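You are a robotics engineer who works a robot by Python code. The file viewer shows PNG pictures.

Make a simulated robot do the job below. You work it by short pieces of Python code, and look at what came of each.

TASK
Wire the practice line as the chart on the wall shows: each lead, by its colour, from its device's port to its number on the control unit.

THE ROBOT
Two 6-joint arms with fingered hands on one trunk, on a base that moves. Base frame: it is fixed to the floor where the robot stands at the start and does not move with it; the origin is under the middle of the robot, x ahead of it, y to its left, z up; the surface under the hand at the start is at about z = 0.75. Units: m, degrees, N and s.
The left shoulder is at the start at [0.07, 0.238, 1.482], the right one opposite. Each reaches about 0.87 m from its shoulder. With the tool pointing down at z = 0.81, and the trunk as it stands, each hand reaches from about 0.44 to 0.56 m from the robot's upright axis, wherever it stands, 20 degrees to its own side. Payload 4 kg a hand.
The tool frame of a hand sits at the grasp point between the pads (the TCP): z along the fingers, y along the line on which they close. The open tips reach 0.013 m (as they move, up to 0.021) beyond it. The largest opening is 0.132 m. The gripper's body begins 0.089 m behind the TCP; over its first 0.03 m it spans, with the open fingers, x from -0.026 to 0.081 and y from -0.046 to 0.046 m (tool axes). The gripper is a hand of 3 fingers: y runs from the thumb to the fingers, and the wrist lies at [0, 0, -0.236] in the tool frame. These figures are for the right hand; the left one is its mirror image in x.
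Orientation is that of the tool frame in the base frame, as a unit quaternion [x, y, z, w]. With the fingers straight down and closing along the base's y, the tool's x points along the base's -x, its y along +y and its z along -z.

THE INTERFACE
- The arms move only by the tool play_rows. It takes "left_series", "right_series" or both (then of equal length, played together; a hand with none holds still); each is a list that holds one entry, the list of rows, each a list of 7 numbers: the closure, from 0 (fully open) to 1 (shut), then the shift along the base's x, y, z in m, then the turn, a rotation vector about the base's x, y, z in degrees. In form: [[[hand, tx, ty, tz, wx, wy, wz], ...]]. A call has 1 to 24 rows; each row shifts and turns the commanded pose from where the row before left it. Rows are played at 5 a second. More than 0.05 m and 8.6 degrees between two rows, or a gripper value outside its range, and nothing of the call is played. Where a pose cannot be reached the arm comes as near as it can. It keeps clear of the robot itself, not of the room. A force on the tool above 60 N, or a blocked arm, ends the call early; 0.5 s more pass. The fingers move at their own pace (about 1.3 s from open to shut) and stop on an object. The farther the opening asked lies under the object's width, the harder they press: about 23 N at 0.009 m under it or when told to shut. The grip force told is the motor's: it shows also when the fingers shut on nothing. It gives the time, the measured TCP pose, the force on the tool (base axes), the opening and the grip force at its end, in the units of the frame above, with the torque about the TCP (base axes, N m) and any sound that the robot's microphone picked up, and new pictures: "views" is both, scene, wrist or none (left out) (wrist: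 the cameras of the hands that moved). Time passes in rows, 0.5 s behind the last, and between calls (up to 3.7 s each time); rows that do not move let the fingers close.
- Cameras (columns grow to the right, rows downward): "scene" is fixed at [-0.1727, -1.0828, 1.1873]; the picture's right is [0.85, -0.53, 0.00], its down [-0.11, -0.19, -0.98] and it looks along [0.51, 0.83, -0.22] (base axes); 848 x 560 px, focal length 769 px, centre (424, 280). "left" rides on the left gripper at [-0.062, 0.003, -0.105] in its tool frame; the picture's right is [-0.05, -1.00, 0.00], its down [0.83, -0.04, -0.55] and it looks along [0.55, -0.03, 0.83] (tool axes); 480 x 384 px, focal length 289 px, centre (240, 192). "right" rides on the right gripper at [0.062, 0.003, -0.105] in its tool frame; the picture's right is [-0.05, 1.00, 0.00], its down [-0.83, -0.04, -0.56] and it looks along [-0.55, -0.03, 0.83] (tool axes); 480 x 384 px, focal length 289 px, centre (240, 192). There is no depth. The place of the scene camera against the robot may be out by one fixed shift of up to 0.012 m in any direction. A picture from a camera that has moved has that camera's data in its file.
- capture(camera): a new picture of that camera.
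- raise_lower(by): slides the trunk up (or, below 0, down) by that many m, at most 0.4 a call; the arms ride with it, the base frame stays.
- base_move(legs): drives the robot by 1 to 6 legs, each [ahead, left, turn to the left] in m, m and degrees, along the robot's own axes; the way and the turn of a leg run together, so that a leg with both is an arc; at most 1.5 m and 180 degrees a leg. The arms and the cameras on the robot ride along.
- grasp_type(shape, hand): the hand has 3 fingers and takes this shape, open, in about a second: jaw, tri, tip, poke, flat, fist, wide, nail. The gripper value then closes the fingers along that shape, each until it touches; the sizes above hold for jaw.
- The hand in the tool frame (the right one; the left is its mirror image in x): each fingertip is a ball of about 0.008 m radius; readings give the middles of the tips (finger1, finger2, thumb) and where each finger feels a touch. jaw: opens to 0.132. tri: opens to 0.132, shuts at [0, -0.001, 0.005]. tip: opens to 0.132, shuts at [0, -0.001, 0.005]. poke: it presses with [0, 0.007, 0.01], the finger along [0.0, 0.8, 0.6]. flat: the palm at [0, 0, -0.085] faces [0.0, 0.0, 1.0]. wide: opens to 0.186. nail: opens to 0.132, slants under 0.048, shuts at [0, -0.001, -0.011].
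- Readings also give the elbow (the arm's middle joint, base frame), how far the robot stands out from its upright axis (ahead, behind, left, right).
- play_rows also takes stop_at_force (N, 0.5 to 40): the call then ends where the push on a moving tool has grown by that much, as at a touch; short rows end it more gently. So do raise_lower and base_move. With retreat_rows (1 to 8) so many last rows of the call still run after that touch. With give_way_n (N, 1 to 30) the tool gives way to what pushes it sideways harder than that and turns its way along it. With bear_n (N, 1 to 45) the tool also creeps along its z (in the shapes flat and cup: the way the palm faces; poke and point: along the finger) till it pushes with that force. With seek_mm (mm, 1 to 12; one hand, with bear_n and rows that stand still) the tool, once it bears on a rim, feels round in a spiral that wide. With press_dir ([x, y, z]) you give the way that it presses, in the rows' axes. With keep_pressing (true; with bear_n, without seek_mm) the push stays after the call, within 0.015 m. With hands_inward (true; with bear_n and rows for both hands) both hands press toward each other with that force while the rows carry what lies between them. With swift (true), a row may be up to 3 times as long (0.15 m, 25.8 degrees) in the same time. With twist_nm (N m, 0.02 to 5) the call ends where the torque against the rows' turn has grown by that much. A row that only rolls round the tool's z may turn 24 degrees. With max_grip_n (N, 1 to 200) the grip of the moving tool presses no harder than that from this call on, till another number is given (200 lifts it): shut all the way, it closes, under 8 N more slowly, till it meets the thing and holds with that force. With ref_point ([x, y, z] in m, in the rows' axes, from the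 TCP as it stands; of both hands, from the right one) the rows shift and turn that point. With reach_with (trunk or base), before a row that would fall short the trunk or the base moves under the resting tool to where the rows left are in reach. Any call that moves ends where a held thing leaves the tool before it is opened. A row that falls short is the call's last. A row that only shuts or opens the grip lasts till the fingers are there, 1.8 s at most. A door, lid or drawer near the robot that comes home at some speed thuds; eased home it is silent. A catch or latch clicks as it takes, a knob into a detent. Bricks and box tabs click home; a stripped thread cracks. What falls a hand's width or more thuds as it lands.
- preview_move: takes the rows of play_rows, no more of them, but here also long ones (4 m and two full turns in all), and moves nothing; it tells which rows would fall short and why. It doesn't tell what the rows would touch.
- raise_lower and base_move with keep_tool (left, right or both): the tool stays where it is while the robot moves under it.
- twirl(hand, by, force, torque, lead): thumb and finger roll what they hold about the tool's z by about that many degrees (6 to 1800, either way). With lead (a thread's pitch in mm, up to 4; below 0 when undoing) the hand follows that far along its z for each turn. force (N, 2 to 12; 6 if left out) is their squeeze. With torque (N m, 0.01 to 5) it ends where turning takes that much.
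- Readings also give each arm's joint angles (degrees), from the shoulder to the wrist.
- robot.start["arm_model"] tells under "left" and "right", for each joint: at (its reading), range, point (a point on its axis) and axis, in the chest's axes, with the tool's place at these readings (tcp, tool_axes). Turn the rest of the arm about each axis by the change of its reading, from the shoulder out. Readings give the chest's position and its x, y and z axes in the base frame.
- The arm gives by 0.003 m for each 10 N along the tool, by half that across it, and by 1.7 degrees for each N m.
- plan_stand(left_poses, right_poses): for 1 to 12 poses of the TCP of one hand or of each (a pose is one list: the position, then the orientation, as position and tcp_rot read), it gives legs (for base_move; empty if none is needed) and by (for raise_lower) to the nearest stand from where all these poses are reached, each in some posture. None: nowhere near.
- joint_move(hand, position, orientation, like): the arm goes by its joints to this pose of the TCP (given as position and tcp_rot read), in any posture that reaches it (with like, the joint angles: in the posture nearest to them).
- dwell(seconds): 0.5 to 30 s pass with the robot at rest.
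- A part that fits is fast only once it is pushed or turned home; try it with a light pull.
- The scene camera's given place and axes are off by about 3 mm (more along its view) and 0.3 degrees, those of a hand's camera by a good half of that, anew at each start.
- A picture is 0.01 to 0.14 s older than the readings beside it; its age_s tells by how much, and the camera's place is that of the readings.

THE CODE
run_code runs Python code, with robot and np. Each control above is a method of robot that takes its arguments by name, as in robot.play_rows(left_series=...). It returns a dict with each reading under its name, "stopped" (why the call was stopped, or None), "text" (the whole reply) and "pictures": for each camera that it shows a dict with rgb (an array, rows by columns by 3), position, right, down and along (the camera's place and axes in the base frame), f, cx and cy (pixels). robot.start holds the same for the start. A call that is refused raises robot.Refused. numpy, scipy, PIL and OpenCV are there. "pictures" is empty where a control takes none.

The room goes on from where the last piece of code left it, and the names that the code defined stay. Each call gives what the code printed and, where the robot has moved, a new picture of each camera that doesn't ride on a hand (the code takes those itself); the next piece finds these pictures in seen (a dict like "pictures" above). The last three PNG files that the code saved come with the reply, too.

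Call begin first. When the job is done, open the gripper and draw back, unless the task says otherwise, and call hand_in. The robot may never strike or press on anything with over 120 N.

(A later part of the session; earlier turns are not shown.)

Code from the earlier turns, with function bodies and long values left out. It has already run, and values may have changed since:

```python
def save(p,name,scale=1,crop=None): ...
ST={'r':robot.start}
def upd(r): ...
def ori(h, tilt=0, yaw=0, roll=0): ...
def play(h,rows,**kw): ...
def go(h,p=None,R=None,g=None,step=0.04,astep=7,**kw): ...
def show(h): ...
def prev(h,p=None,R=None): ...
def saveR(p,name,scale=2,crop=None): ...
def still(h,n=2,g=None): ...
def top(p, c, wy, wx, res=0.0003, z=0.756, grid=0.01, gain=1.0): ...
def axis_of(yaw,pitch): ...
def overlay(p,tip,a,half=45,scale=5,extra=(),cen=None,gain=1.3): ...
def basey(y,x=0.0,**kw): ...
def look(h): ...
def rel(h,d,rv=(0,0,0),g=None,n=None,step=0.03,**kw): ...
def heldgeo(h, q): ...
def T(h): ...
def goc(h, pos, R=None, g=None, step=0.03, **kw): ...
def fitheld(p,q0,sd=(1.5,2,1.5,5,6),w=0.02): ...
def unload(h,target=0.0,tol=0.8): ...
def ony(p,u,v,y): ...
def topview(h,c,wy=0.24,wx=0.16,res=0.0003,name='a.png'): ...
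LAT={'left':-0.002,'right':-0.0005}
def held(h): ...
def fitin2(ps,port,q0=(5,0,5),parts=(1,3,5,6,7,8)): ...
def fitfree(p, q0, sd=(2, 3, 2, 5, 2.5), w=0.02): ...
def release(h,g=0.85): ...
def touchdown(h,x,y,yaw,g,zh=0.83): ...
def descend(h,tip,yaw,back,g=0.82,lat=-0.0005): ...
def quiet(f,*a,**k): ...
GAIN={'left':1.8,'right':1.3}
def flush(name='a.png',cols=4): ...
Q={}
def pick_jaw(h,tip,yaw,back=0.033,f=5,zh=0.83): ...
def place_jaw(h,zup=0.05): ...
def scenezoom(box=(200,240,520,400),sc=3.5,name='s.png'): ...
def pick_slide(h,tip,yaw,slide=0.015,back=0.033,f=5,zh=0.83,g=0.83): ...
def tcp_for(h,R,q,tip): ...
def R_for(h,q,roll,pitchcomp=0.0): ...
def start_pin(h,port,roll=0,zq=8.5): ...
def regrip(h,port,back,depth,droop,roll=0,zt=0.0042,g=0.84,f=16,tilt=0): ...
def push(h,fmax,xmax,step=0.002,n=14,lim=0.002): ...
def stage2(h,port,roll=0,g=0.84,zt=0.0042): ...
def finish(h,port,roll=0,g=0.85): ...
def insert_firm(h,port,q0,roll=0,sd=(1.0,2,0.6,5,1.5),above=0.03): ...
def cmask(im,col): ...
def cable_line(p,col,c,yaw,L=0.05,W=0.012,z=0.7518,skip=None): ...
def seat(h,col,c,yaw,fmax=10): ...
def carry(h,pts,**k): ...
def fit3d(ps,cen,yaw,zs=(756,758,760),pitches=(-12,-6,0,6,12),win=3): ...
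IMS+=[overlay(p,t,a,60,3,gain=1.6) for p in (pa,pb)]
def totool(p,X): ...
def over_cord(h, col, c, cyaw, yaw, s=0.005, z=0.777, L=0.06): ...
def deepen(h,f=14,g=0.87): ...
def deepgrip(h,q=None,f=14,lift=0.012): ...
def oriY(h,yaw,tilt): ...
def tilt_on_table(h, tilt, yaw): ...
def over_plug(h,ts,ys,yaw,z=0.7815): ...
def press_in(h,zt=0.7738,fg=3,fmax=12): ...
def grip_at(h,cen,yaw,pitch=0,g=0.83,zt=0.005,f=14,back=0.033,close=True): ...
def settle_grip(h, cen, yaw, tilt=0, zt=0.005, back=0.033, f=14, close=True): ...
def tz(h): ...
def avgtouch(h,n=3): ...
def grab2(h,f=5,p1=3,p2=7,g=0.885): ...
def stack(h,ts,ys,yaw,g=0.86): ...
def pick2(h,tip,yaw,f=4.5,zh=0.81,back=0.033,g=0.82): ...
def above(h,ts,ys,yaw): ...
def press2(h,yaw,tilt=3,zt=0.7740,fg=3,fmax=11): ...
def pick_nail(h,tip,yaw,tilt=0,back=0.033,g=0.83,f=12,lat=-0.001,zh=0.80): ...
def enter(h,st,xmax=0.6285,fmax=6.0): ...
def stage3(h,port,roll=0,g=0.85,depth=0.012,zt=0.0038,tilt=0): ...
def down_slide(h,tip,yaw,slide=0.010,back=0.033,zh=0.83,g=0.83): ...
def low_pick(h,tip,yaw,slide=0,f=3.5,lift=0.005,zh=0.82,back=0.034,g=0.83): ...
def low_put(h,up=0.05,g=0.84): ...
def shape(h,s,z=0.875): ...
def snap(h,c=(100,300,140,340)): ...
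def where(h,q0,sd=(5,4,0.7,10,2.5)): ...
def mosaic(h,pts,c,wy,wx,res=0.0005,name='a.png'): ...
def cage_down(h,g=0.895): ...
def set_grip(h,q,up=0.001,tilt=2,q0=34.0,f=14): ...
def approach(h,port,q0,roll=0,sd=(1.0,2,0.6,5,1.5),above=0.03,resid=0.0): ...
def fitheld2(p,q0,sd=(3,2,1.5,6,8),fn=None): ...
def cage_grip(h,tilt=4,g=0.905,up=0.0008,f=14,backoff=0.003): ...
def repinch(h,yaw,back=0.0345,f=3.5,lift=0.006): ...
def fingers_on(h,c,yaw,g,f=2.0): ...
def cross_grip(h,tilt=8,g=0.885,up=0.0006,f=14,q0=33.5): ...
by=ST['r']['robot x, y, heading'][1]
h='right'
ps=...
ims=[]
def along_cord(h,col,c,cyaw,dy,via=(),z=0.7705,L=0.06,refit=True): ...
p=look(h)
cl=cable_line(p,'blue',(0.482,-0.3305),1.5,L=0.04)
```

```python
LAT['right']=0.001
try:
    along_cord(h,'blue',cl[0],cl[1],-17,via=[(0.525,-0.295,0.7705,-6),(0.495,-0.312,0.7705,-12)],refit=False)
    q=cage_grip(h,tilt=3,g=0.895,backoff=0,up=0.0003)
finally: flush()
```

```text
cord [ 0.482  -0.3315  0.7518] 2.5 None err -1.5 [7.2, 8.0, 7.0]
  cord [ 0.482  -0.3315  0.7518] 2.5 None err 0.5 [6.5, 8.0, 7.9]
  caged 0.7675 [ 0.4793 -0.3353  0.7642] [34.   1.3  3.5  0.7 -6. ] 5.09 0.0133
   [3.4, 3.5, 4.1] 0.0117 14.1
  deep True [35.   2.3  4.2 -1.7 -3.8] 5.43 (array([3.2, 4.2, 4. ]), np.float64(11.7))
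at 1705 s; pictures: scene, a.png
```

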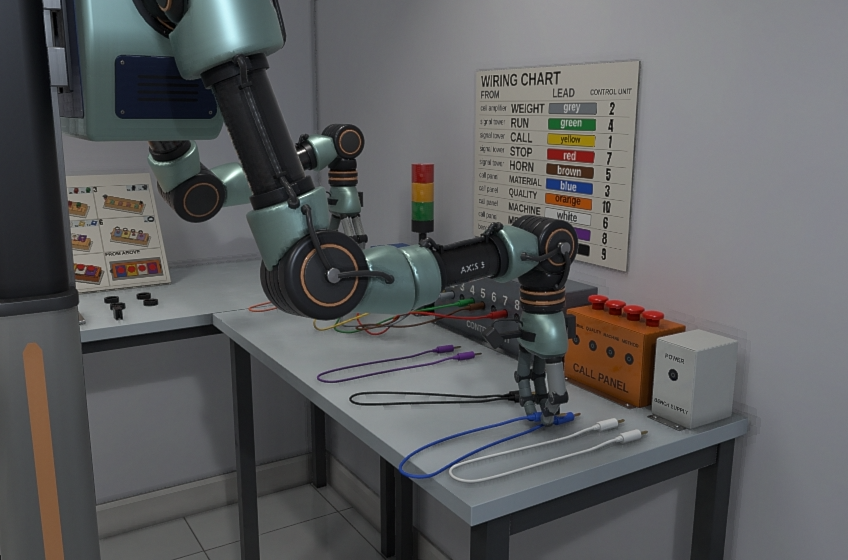

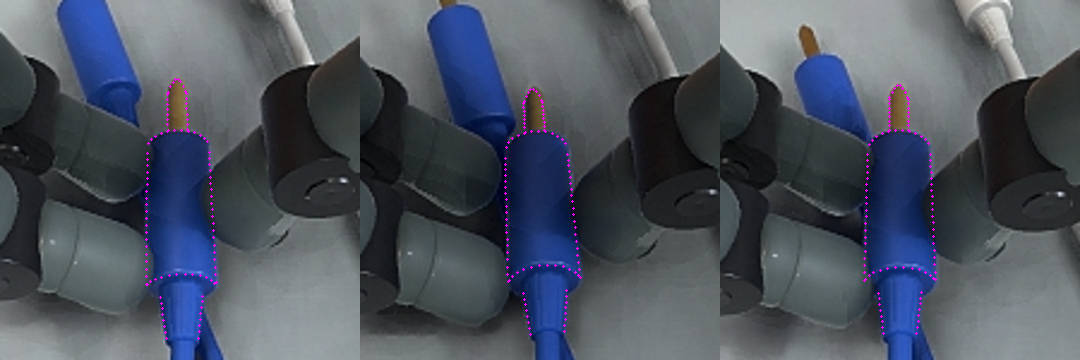

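```python
carry(h,[(0.50,-0.32,0.81,-5)])
basey(0.03); print(held(h))
carry(h,[(0.56,-0.215,0.84,0)]); still(h,1)
p=look(h); q,t,a,s=fitheld2(p,Q[h]); print(np.round(q,1),s,avgtouch(h,2)); Q[h]=q
st=approach(h,'MATERIAL',q,roll=0,above=0.015); saveR(st[0],'b.png',2); print(T(h),st[4]); flush()
```

```text
base [-0.001, 0.0273, 0.2] None
True
[34.3  2.3  3.1 -1.6 -3.5] 5.25834346237834 (array([3. , 4.1, 4. ]), np.float64(11.7))
  align [34.2  2.3  3.  -1.7 -3.6] d [10.   1.5  1.1] ax [-0.2 -0.3] 5.74 0.88
  align [34.2  2.3  3.  -1.7 -4.1] d [ 2.9 -0.5 -0.2] ax [-0.2 -0.8] 5.77 0.8
t=1715.2 p=[ 0.6132 -0.2093  0.8255] F=[-0.15, -0.54, 0.02] w=0.0117 gf=14.0 tips=[[13.2, 3.2], [12.5, 4.4], [-10.8, 2.6]] touch=[[12.5, 7.9, 3.1], [-10.4, 6.8, 3.9], [0.7, -4.8, 3.8]] [ 0.65   -0.2081  0.8211]
at 1715 s; pictures: scene, b.png, a.png
```

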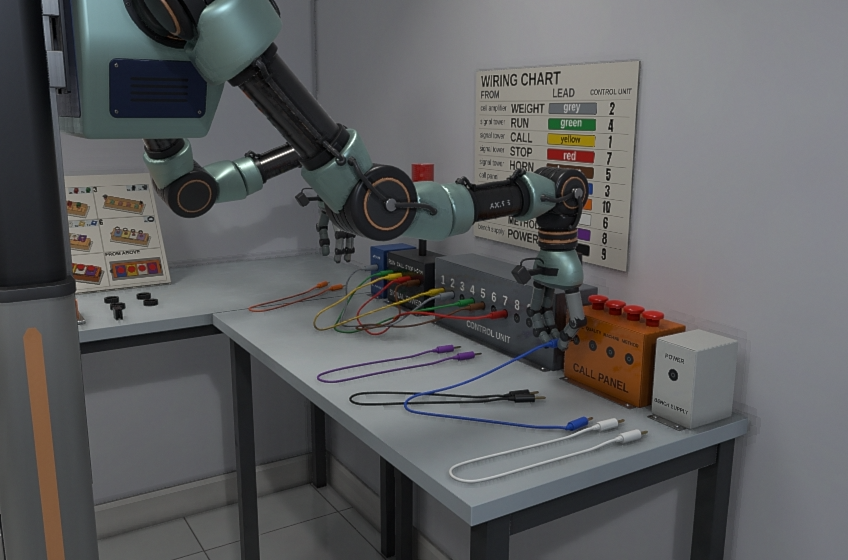

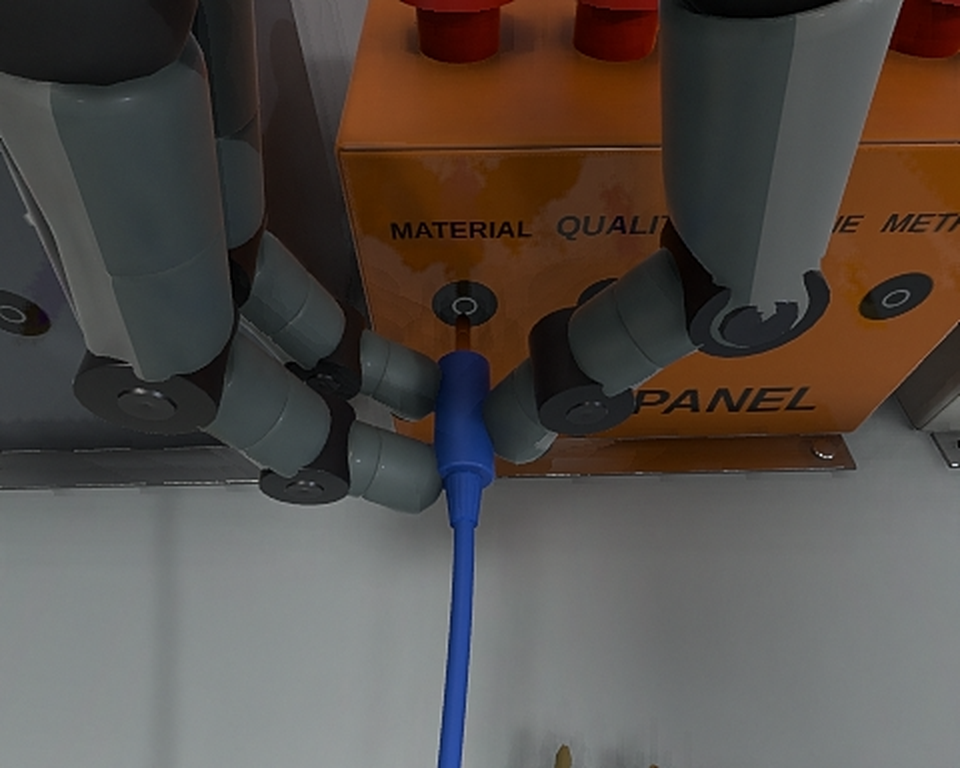

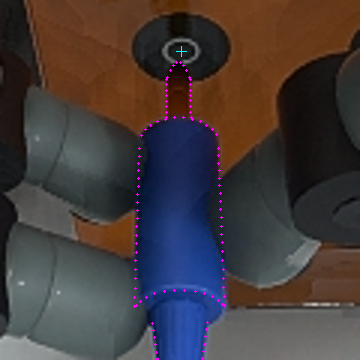

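```python
sn,dep=enter(h,st,xmax=0.6280,fmax=5.5); print(T(h),ST['r'][h+'_torque']); flush()
```

```text
push [-0.62 -0.1   0.37] 0.6191 14.3 
   push [-1.23  0.2   0.76] 0.621 14.4 
   push [-2.66  0.41  0.99] 0.622 13.9 
   push [-4.33  0.66  0.09] 0.622 14.2 
   push [-2.58  0.19  0.06] 0.6246 13.7 
   push [-3.29 -0.51  0.  ] 0.6272 13.6 
   push [-4.44 -1.17  0.57] 0.6277 14.0 
   push [-7.27 -0.34  0.16] 0.6286 14.3 
  depth 13.9
  in hand [32.9  2.2  2.1 -2.  -5.3]
t=1723.8 p=[ 0.6286 -0.2104  0.8237] F=[-7.27, -0.34, 0.16] w=0.0116 gf=14.3 tips=[[13.2, 3.2], [12.6, 5.1], [-10.8, 2.6]] touch=[[11.9, 8.5, 3.8], [-11.5, 7.4, 4.4], [0.3, -5.4, 3.6]] [0.0, 0.03, 0.02]
at 1724 s; pictures: scene, a.png
```

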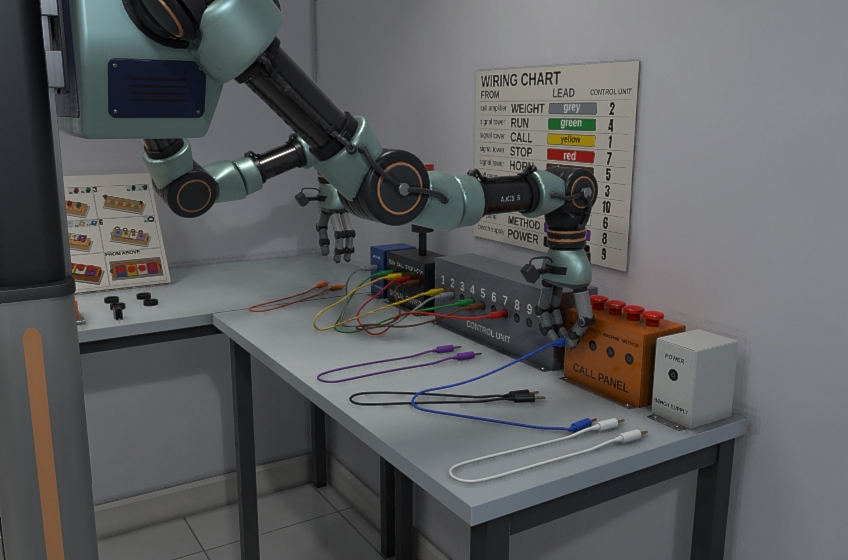

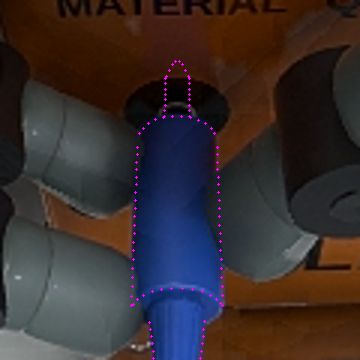

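```python
unload(h,0,1.0)
sn=stage3(h,'MATERIAL',g=0.85,depth=0.0125,tilt=1.5)
if sn:
    finish(h,'MATERIAL',g=0.85)
    goc(h,[0.55,-0.22,0.875],ori(h,0,0),g=0.3)
    ps=mosaic(h,[(0.52,-0.22,0.875),(0.39,-0.20,0.875),(0.39,-0.33,0.875),(0.52,-0.38,0.875),(0.52,-0.30,0.875)],(0.48,-0.27),0.40,0.34,name='b.png')
flush()
```

```text
regrip [39.5  2.1  3.1  0.1 -2.4] 6.7 tcp [ 0.6216 -0.2095  0.8262] e [0.7 1.1 3. ]
  regrip [40.9  1.5  1.3  0.1 -1.1] 6.65 tcp [ 0.6219 -0.2076  0.8218] e [-0.3  0.5 -1.5]
  regrip [40.1  0.6  2.2 -0.  -1.7] 6.79 tcp [ 0.6233 -0.2087  0.8233] e [ 0.3 -0.4  0. ]
   t=1733.4 p=[ 0.6216 -0.2096  0.8241] F=[-0.21, -0.46, 0.22] w=0.0059 gf=15.6 tips=[[10.1, 5.3], [12.2, 5.1], [-10.5, 3.9]] touch=[[9.8, 4.7, 5.7], [-11.1, 6.5, 4.0], [0.0, -4.9, 5.3]]
   push [-2.07 -1.82  0.5 ] 0.6217 20.2 
   push [-6.06 -0.28  0.17] 0.622 19.7 
   push [-8.74 -0.21  0.06] 0.6226 20.4 
   push [-11.81  -0.65   1.44] 0.6237 19.8 
   push [-13.92  -1.23   0.69] 0.6243 20.1 
   push [-11.28  -0.93  -0.24] 0.628 20.1 ['heard: snap']
  SNAP, seated [-16.14  -1.06   1.83] [ 0.6281 -0.2085  0.8236]
  final depth/yaw/pitch [20.6  2.8  4.3] 6.84
at 1756 s; pictures: scene, b.png, a.png
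```

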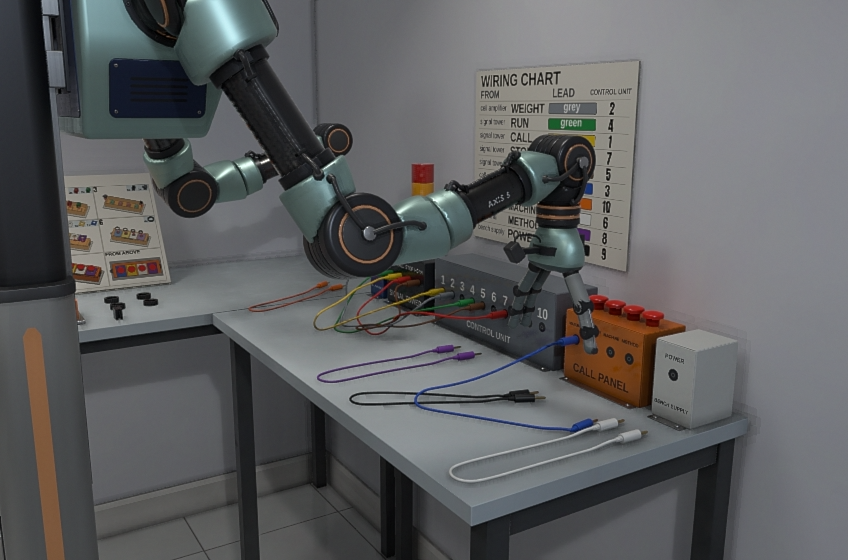

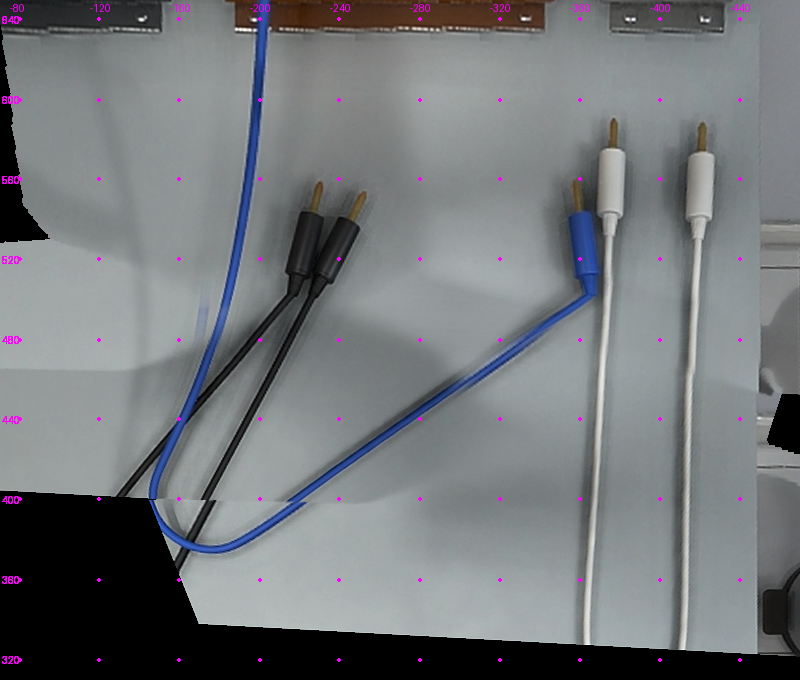

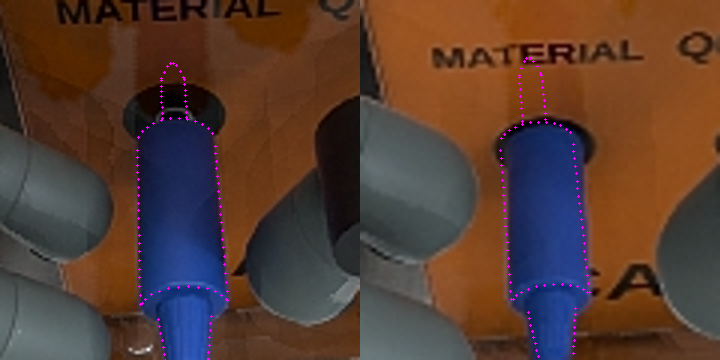

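```python
goc(h,[0.47,-0.335,0.82],ori(h,0,-55),g=0.5); still(h,2); p=look(h)
cl=cable_line(p,'blue',(0.474,-0.325),-55,L=0.03,z=0.753); print(cl)
p,R=fingers_on(h,cl[0],cl[1],0.8); print(p['tcp'])
d=np.array([0.41,-0.222,0])-cl[0]; d[2]=0
for i in range(2):
    r=rel(h,d/2,step=0.006,bear_n=2.0); p=snap(h,(30,384,63,417)); print(p['tcp'],T(h))
rel(h,[0,0,0.04],n=4); still(h,2); goc(h,[0.43,-0.26,0.86],ori(h,0,0),g=0.2); still(h,2)
p=topview(h,(0.47,-0.26),0.28,0.2,0.0003,'b.png'); flush()
```

```text
(array([ 0.4751, -0.3242,  0.753 ]), np.float64(-55.07630557126115), 100, (np.float64(-0.029900000000000003), np.float64(0.029500000000000002)))
[ 0.4577 -0.3373  0.7668]
[ 0.4238 -0.2852  0.7662] t=1768.6 p=[ 0.425  -0.2854  0.7661] F=[-0.1, -1.5, 1.6] w=0.0275 gf=0.0 tips=[[20.5, 4.5], [21.3, 4.9], [-21.9, 4.4]] touch=None
[ 0.3921 -0.2364  0.7672] t=1771.3 p=[ 0.3911 -0.2356  0.7665] F=[0.1, -1.4, 1.3] w=0.028 gf=0.0 tips=[[20.5, 4.5], [21.3, 4.9], [-21.9, 4.4]] touch=None
at 1776 s; pictures: scene, b.png, a.png
```

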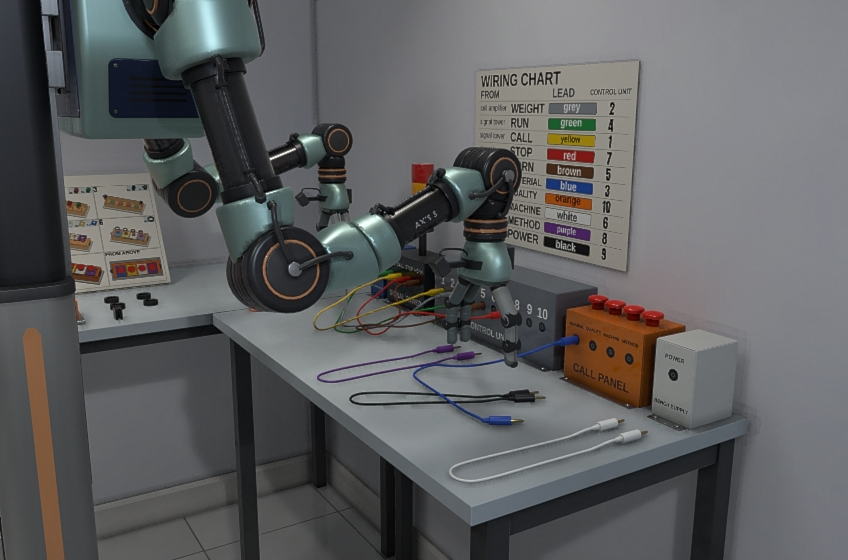

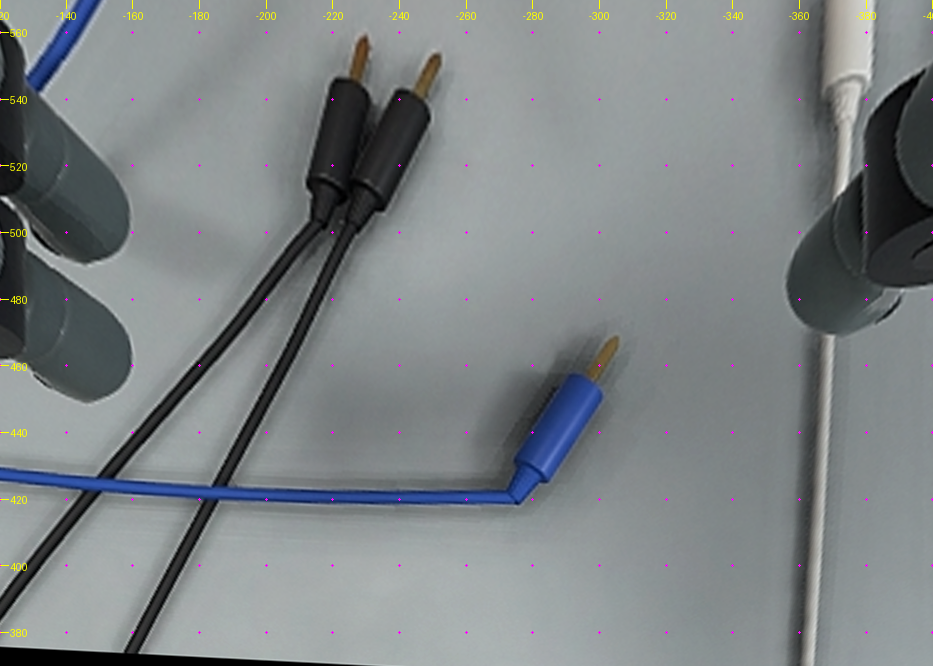

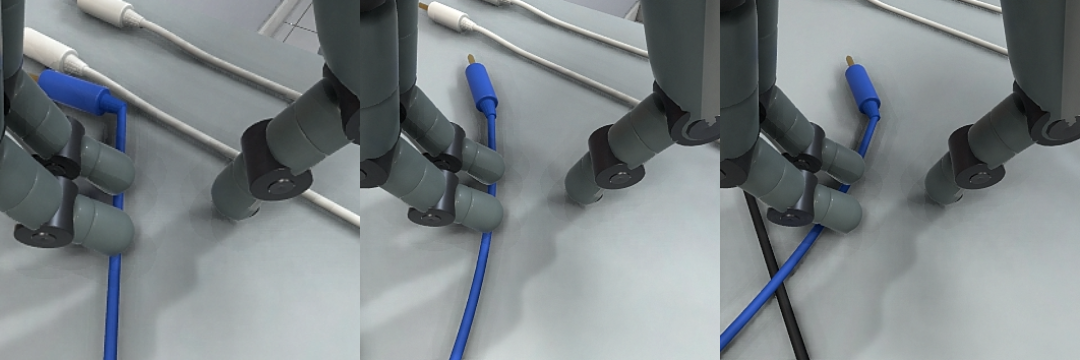

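```python
def park_right():
    by=ST['r']['robot x, y, heading'][1]
    quiet(go,'right',np.array([0.48,by-0.42,0.885]),ori('right',0,0),g=0.6); quiet(go,'right',np.array([0.48,by-0.54,0.93]),ori('right',0,-15)); quiet(go,'right',np.array([0.44,by-0.62,0.96]),ori('right',0,-35)); show('right')
def unpark_right():
    by=ST['r']['robot x, y, heading'][1]
    quiet(go,'right',np.array([0.48,by-0.54,0.93]),ori('right',0,-15)); quiet(go,'right',np.array([0.50,by-0.40,0.885]),ori('right',0,0))
park_right(); h='left'
basey(-0.30)
ps=mosaic(h,[(0.52,0.04,0.875),(0.40,0.02,0.875),(0.40,-0.11,0.875),(0.52,-0.12,0.875),(0.52,-0.04,0.875)],(0.48,-0.04),0.40,0.34,name='b.png'); saveR(ps[-1],'a.png',2)
```

```text
right p [ 0.435  -0.5926  0.9593] F [-0.4, -0.2, -0.3] T [0.0, 0.0, -0.01] w 0.0522 gf 0.0 J [12.1, 64.1, 0.0, 75.9, 62.1, -95.6, -67.6]
base [0.0023, -0.2978, -0.1] None
at 1791 s; pictures: scene, b.png, a.png
```

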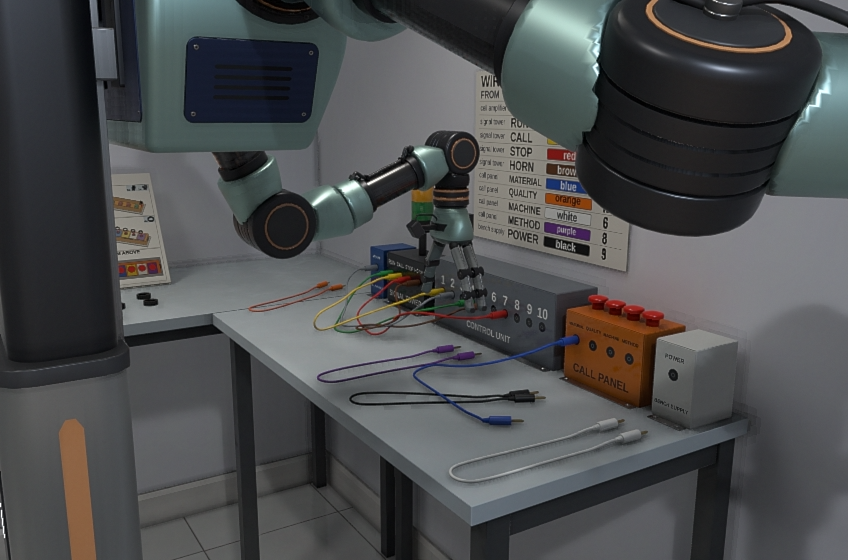

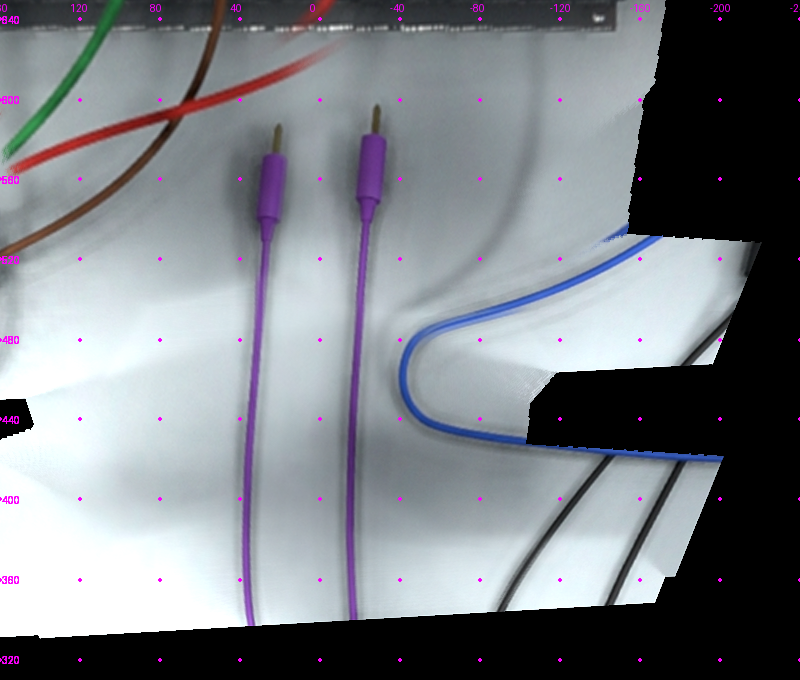

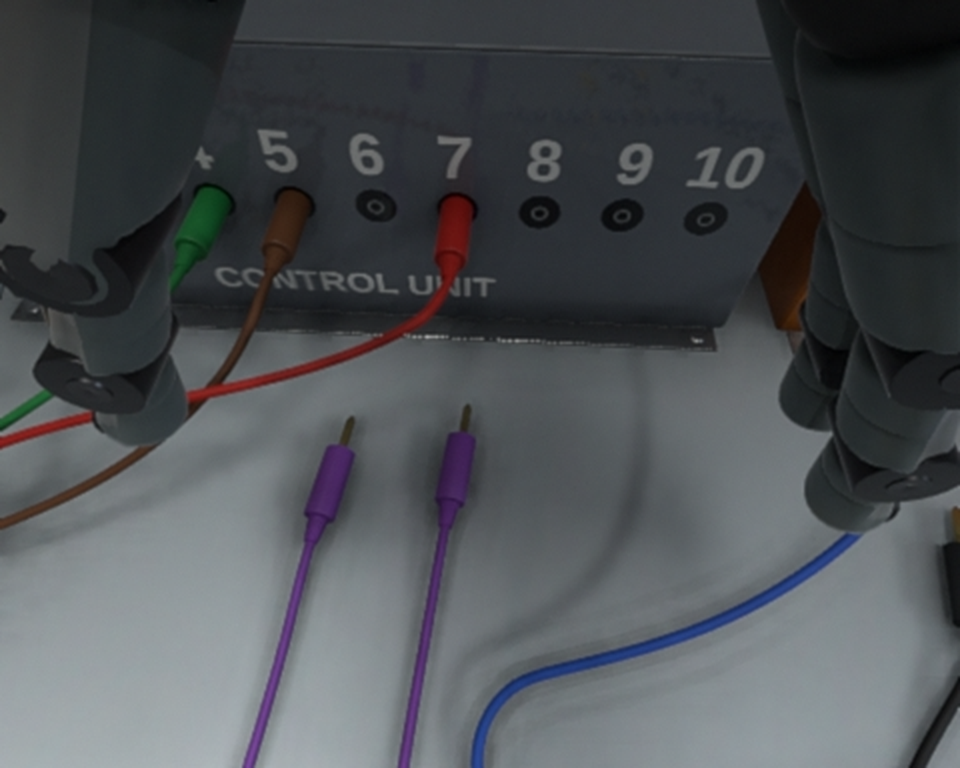

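```python
try:
    goc(h,[0.545,-0.028,0.85],ori(h,0,-4),g=0.78); still(h,2)
    low_pick(h,(0.598,-0.029,0.756),-4,zh=0.835,lift=0.006,g=0.84,back=0.0345)
    carry(h,[(0.51,-0.012,0.7705,2),(0.44,0.005,0.7705,8)],step=0.007); still(h,1); p=topview(h,(0.46,0.02),0.14,0.14,0.0002,'b.png')
    cl=cable_line(p,'purple',(0.43,0.035),-3,L=0.04); print(cl)
finally: flush()
```

```text
hover fit [ 0.5961 -0.0295  0.7562] -5.5 4.86
fit [ 0.5964 -0.0289  0.7562] -5.1 4.36 corr [0.5 1.5]
held True [33.  -1.3  8.3  0.3  0.7] 4.39 [7.9, 8.0, 8.7] 0.0047 [ 0.563  -0.0273  0.7713]
(array([0.4301, 0.0375, 0.7518]), np.float64(-14.784545918603836), 84, (np.float64(-0.039900000000000005), np.float64(0.0099)))
at 1811 s; pictures: scene, b.png, a.png
```

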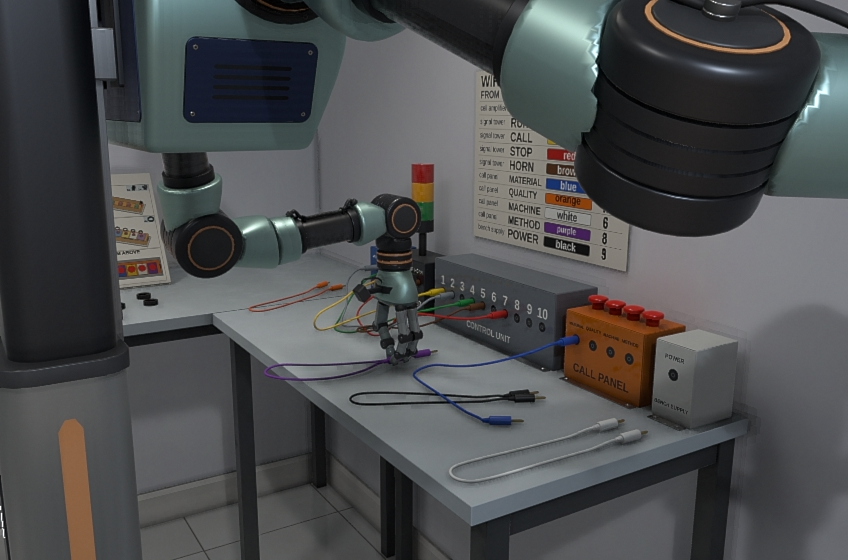

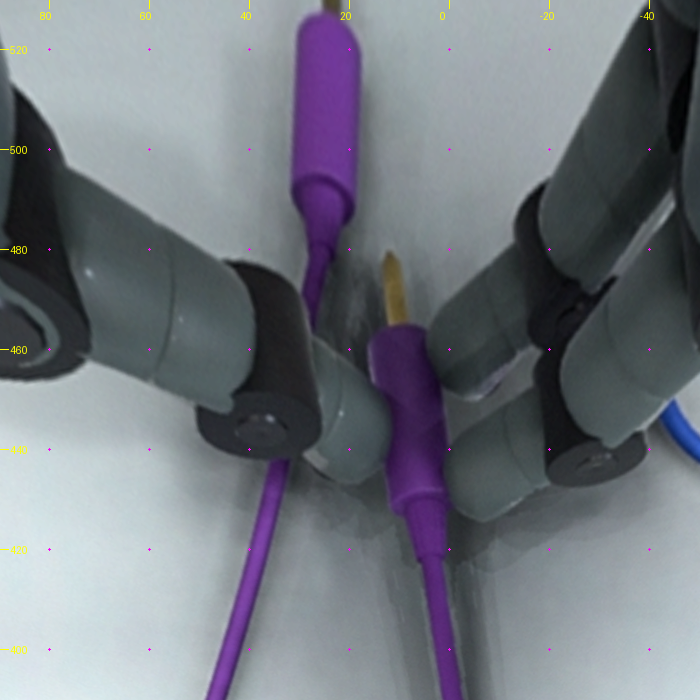

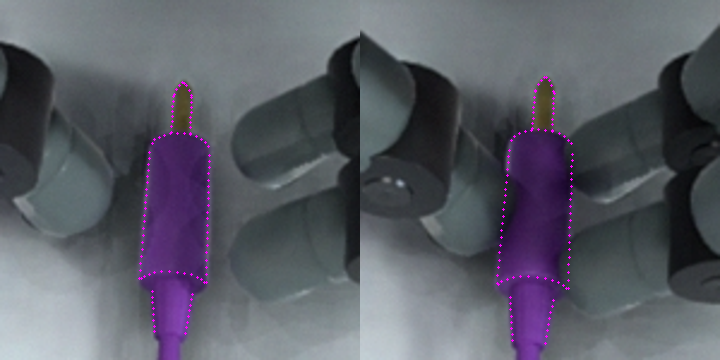

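```python
try:
    along_cord(h,'purple',cl[0]+axis_of(cl[1],0)*0.003,cl[1],17,refit=False)
    q=cage_grip(h,tilt=3,g=0.895,backoff=0,up=0.0005)
finally: flush()
```

```text
cord [0.433  0.0368 0.7518] -14.8 None err 0.1 [8.7, 7.7, 7.2]
  caged 0.7675 [0.4326 0.0353 0.7668] [32.9 -1.5  6.2 -5.7 -4.2] 4.34 0.0135
   [6.6, 7.3, 6.8] 0.0042 5.0
  deep True [32.2 -0.5  6.4  1.4 -4.5] 4.55 (array([8. , 8. , 7.2]), np.float64(3.3))
at 1821 s; pictures: scene, a.png
```

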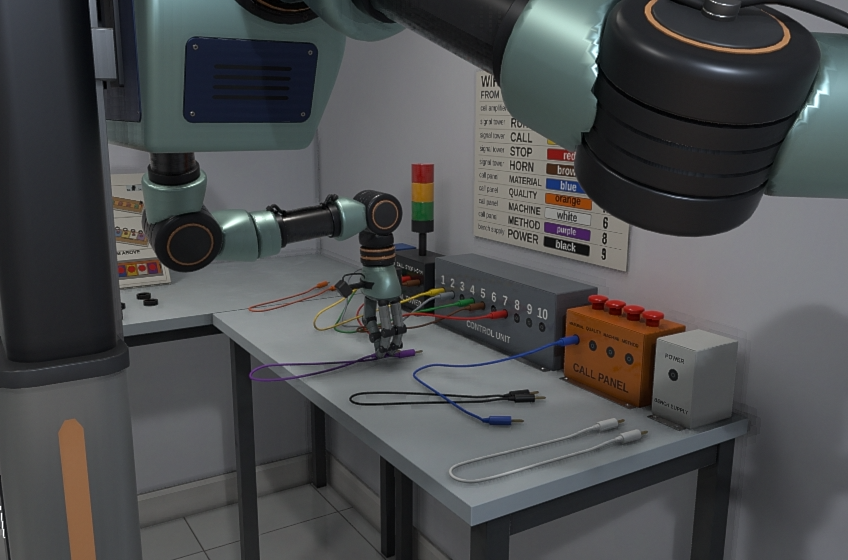

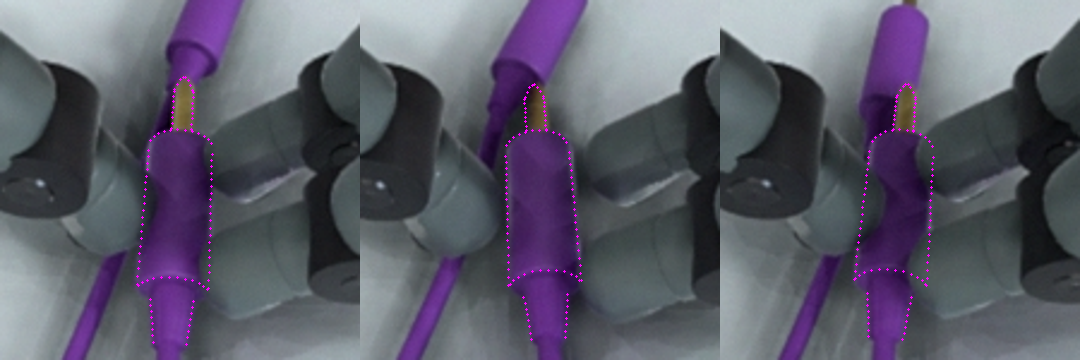

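```python
play(h,[[1,0,0,0,0,0,0]],max_grip_n=4); p=look(h)
rel(h,[0,0,0.7715-p['tcp'][2]],(ori(h,0,2)*p['R'].inv()).as_rotvec(degrees=True),n=2); still(h,1); print(held(h),tz(h))
p=look(h); save(top(p,(0.44,0.035),0.10,0.14,0.0002,z=0.752,gain=1.7),'b.png'); print(p['tcp'])
print(cable_line(p,'purple',(0.40,0.055),-17,L=0.02))
```

```text
True [8.3, 8.3, 7.2]
[0.4315 0.0356 0.7706]
(array([0.401 , 0.0582, 0.7518]), np.float64(-13.912857627854853), 60, (np.float64(-0.0199), np.float64(0.0155)))
at 1823 s; pictures: scene, b.png
```

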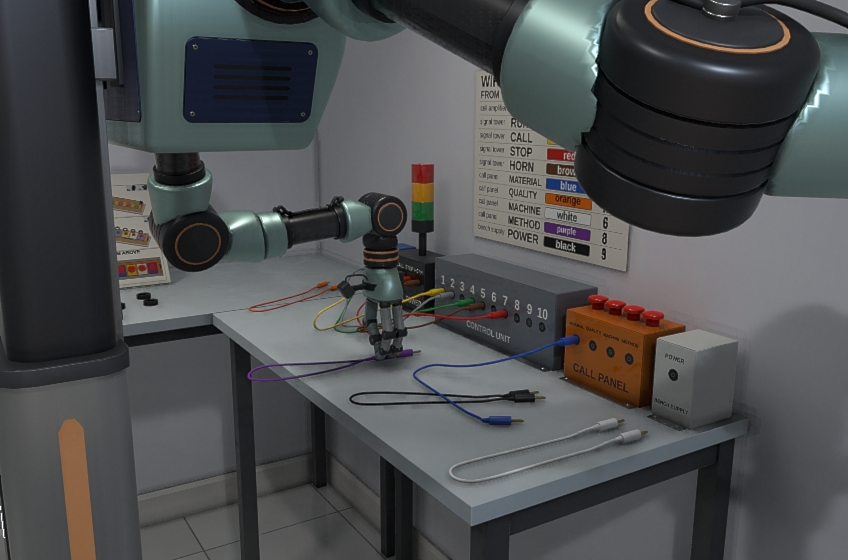

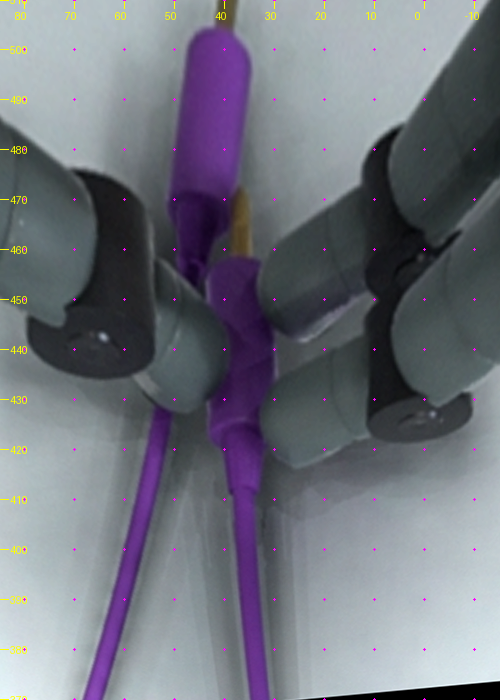

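```python
try:
    carry(h,[(0.435,0.012,0.7715,0),(0.48,0.0,0.7715,-8),(0.53,-0.015,0.7715,-14),(0.555,-0.05,0.7715,-18),(0.565,-0.08,0.7715,-20)],step=0.007)
    low_put(h,up=0.06); play(h,[[0.4,0,0,0,0,0,0]]*3)
    goc(h,[0.52,-0.04,0.875],ori(h,0,0),g=0.0); still(h,2); p=topview(h,(0.53,-0.04),0.28,0.2,0.0003,'b.png')
finally: flush()
```

```text
at 1839 s; pictures: scene, b.png
```

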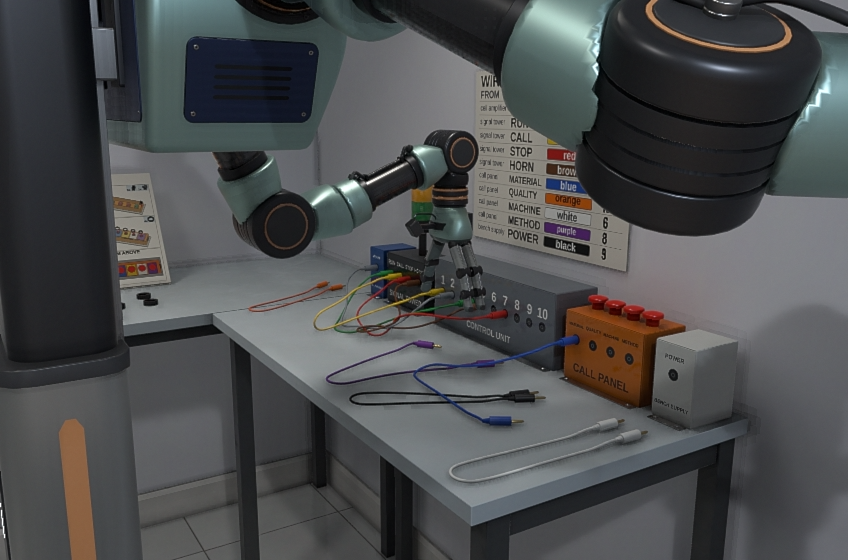

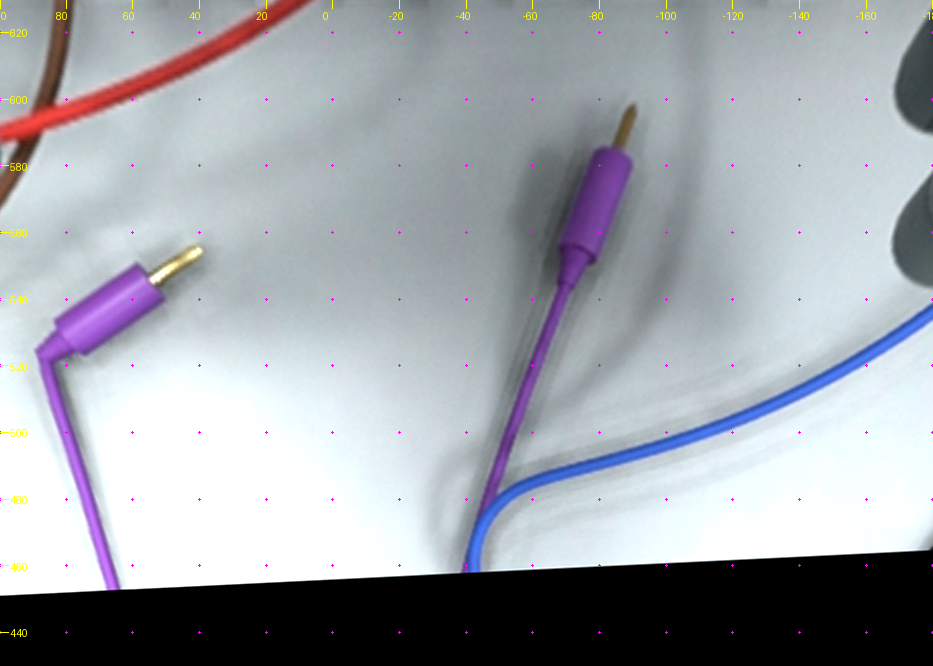

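```python
shape(h,'nail'); play(h,[[0.78,0,0,0,0,0,0]]*5)
try:
    q=pick_nail(h,(0.598,-0.090,0.756),-19,tilt=2.5,back=0.0345,zh=0.80,f=14); print(avgtouch(h,3))
finally: flush()
```

```text
fit [ 0.5993 -0.0905  0.7562] -20.7 4.84
  fit [ 0.5996 -0.0895  0.7562] -20.7 4.5
  down [ 0.5668 -0.0792  0.7475] t=1850.3 p=[ 0.5663 -0.0785  0.7457] F=[-0.5, 0.3, 0.6] w=0.0223 gf=0.1 tips=[[19.1, -10.3], [19.3, -10.6], [-19.9, -11.6]] touch=[[-0.016, 0.0138, -0.0026], None, None]
held True [ 34.6  -3.  -10.   -1.4  -1. ] 4.37 t=1854.0 p=[ 0.5666 -0.0783  0.7572] F=[-0.1, -0.05, 0.19] w=0.008 gf=14.3 tips=[[10.4, -11.3], [9.8, -11.3], [-14.1, -12.5]] touch=[[-12.1, 4.4, -10.7], [11.1, 5.5, -10.8], [-0.3, -7.2, -11.2]]
(array([-10.8, -11.1, -10.8]), np.float64(8.0))
at 1855 s; pictures: scene, a.png
```

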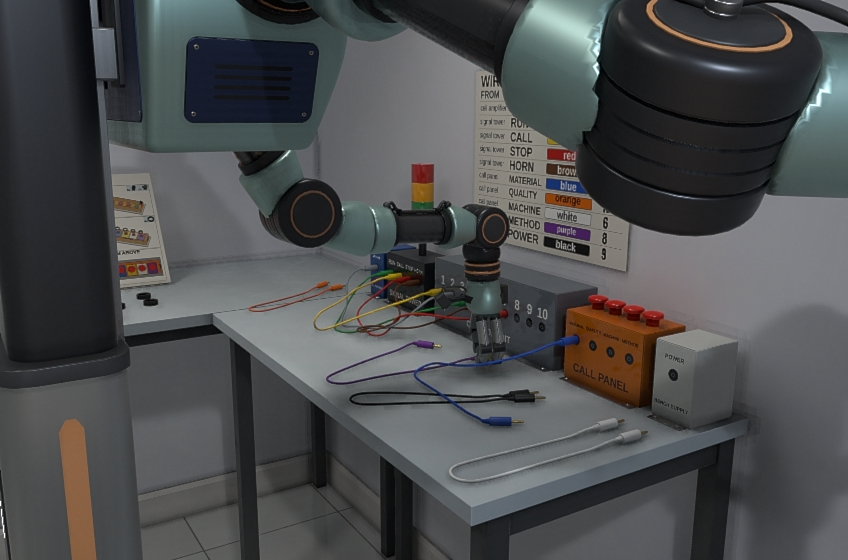

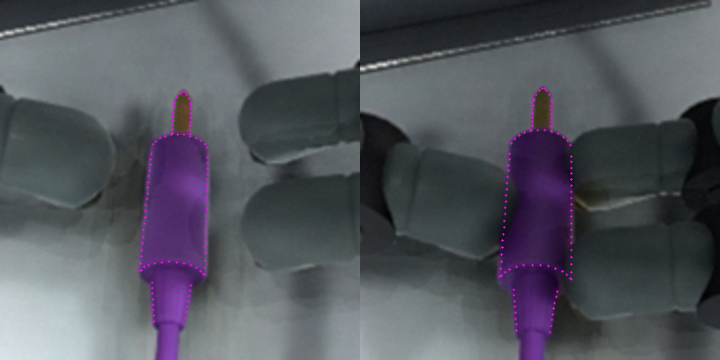

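```python
carry(h,[(0.565,-0.075,0.80,-10)],step=0.01)
upd(robot.base_move(legs=[[0,-0.09,0]],keep_tool='left')); print(ST['r']['robot x, y, heading'],ST['r']['stopped'],held(h))
goc(h,[0.585,-0.06,0.82],ori(h,2,0,28),step=0.008); still(h,1)
p=look(h); q,t,a,s=fitheld2(p,Q[h]); print(np.round(q,1),s,avgtouch(h,2))
if held(h) and q[4]<2.5:
    st=approach(h,'8',q,roll=30,above=0.008,resid=1.8); print(T(h)); saveR(st[0],'b.png',2)
    sn,dep=enter(h,st,xmax=0.6248,fmax=5.5); print(T(h),ST['r'][h+'_torque'])
flush()
```

```text
[-0.0017, -0.387, -0.2] None True
[ 34.2  -3.1 -10.4  -0.9  -1.9] 4.814623554500815 (array([-10.7, -10.1, -10.4]), np.float64(8.0))
  align [ 34.2  -3.1 -10.4  -0.8  -2. ] d [ 8.8 -0.4  1.4] ax [-0.8  1.7] 4.57 0.92
  align [ 34.2  -3.1 -10.4  -0.8  -2.1] d [ 4.7  0.6 -0.8] ax [-0.9  1.5] 4.53 0.83
  align [ 34.2  -3.1 -10.4  -0.9  -2. ] d [1.6 0.  0.2] ax [-0.8  1.7] 4.41 0.73
t=1865.5 p=[ 0.6135 -0.0532  0.8096] F=[-0.34, 0.05, 0.3] w=0.008 gf=13.7 tips=[[11.0, -11.5], [9.8, -11.3], [-14.1, -12.5]] touch=[[-11.7, 4.8, -11.1], [10.4, 5.4, -10.1], [0.0, -7.8, -11.2]]
   push [-1.03  0.37  0.4 ] 0.6192 14.1 
   push [-0.04 -0.12  0.63] 0.6213 14.0 
   push [-2.57 -0.7  -0.26] 0.6214 13.9 
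   push [-3.83 -0.52 -0.18] 0.6234 14.3 
   push [-2.58 -0.01  0.41] 0.6255 14.2 
  depth 9.8
  in hand [ 33.6  -3.3 -10.9  -1.4  -1.7]
t=1871.7 p=[ 0.6255 -0.054   0.8098] F=[-2.58, -0.01, 0.41] w=0.0075 gf=14.2 tips=[[10.6, -12.7], [9.8, -11.3], [-14.1, -12.5]] touch=[[-12.4, 5.1, -11.0], [10.9, 3.1, -10.2], [0.1, -8.3, -11.6]] [-0.01, -0.05, -0.07]
at 1872 s; pictures: scene, b.png, a.png
```

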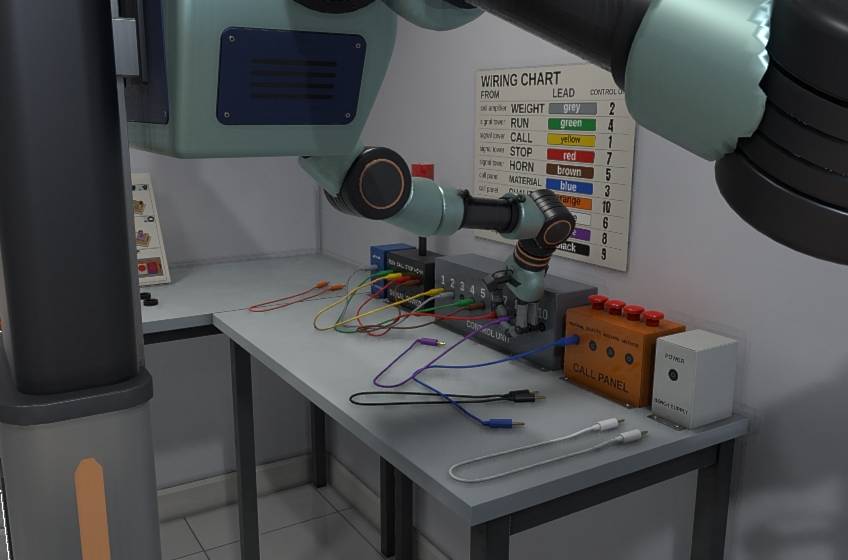

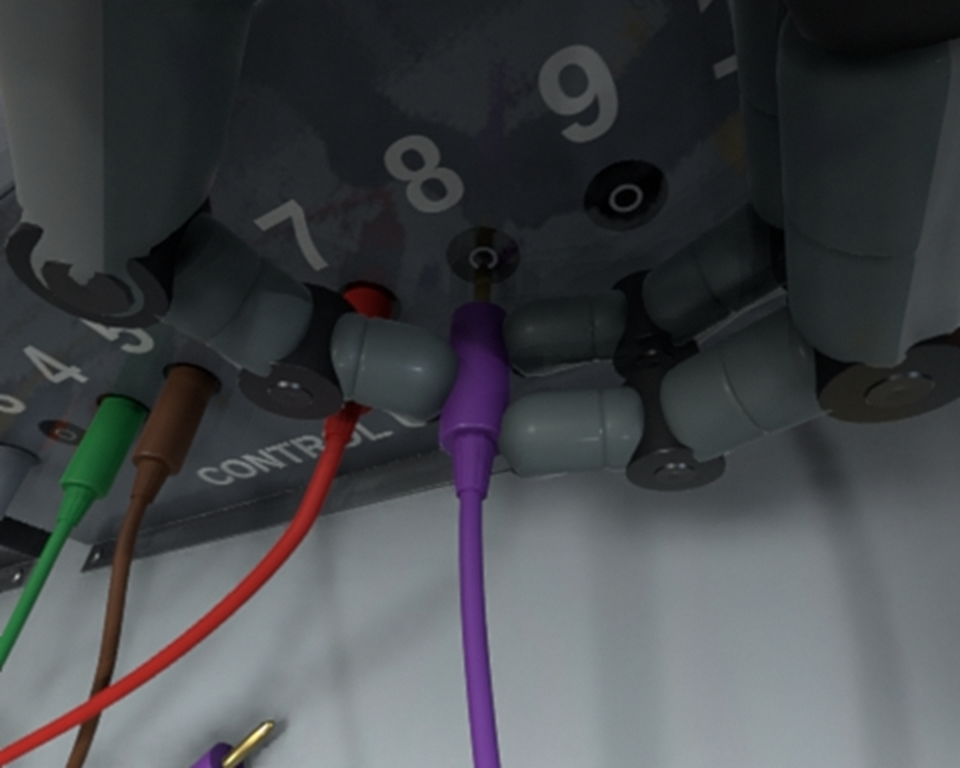

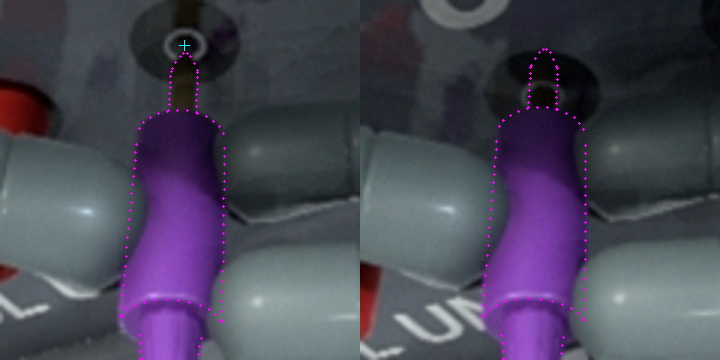

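```python
sn,f,x=push(h,5,0.6262,n=1)
unload(h,0,1.0)
sn=stage3(h,'8',roll=30,g=0.86,depth=0.0105,zt=-0.0108,tilt=4.5)
if sn:
    finish(h,'8',roll=30,g=0.85)
    goc(h,[0.56,-0.05,0.875],ori(h,0,0),g=0.5); shape(h,'jaw')
    ps=mosaic(h,[(0.52,0.04,0.875),(0.40,0.02,0.875),(0.40,-0.12,0.875),(0.40,-0.22,0.875),(0.52,-0.18,0.875),(0.52,-0.04,0.875)],(0.48,-0.09),0.50,0.34,name='b.png')
flush()
```

```text
push [-3.26  0.06  0.02] 0.6284 13.6 
  regrip [ 39.9  -3.  -12.6   1.   -1.8] 4.62 tcp [ 0.6221 -0.0549  0.8077] e [-0.4 -1.   0.2]
  regrip [ 40.2  -1.8 -12.8   1.   -1.7] 4.53 tcp [ 0.6215 -0.053   0.807 ] e [-0.2  0.2 -1.4]
  regrip [ 39.3  -1.6 -12.2   1.   -2.1] 4.56 tcp [ 0.6221 -0.0535  0.8098] e [-0.8  0.4  1.3]
   t=1882.2 p=[ 0.621  -0.0528  0.8099] F=[0.02, -0.52, 0.24] w=0.0062 gf=17.9 tips=[[9.3, -10.4], [11.3, -11.4], [-12.5, -12.3]] touch=[[-9.3, 4.8, -12.0], [11.9, 6.1, -10.6], [-0.1, -5.8, -12.5]]
   push [-2.27 -0.41 -0.03] 0.6216 19.8 
   push [-6.36 -0.23  0.45] 0.622 20.3 
   push [-10.47  -0.55   0.88] 0.6222 19.7 
   push [-13.31   0.18   1.11] 0.6225 19.7 
   push [-16.81   0.22   1.47] 0.6219 19.7 
   push [-19.12   0.58   2.01] 0.6235 20.0 
   push [-16.77   0.23   1.73] 0.6284 20.5 ['heard: snap']
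  SNAP, seated [-19.37  -0.71   1.64] [ 0.6286 -0.0548  0.8081]
  final depth/yaw/pitch [21.3  2.7 -3.9] 4.06
at 1910 s; pictures: scene, b.png, a.png
```

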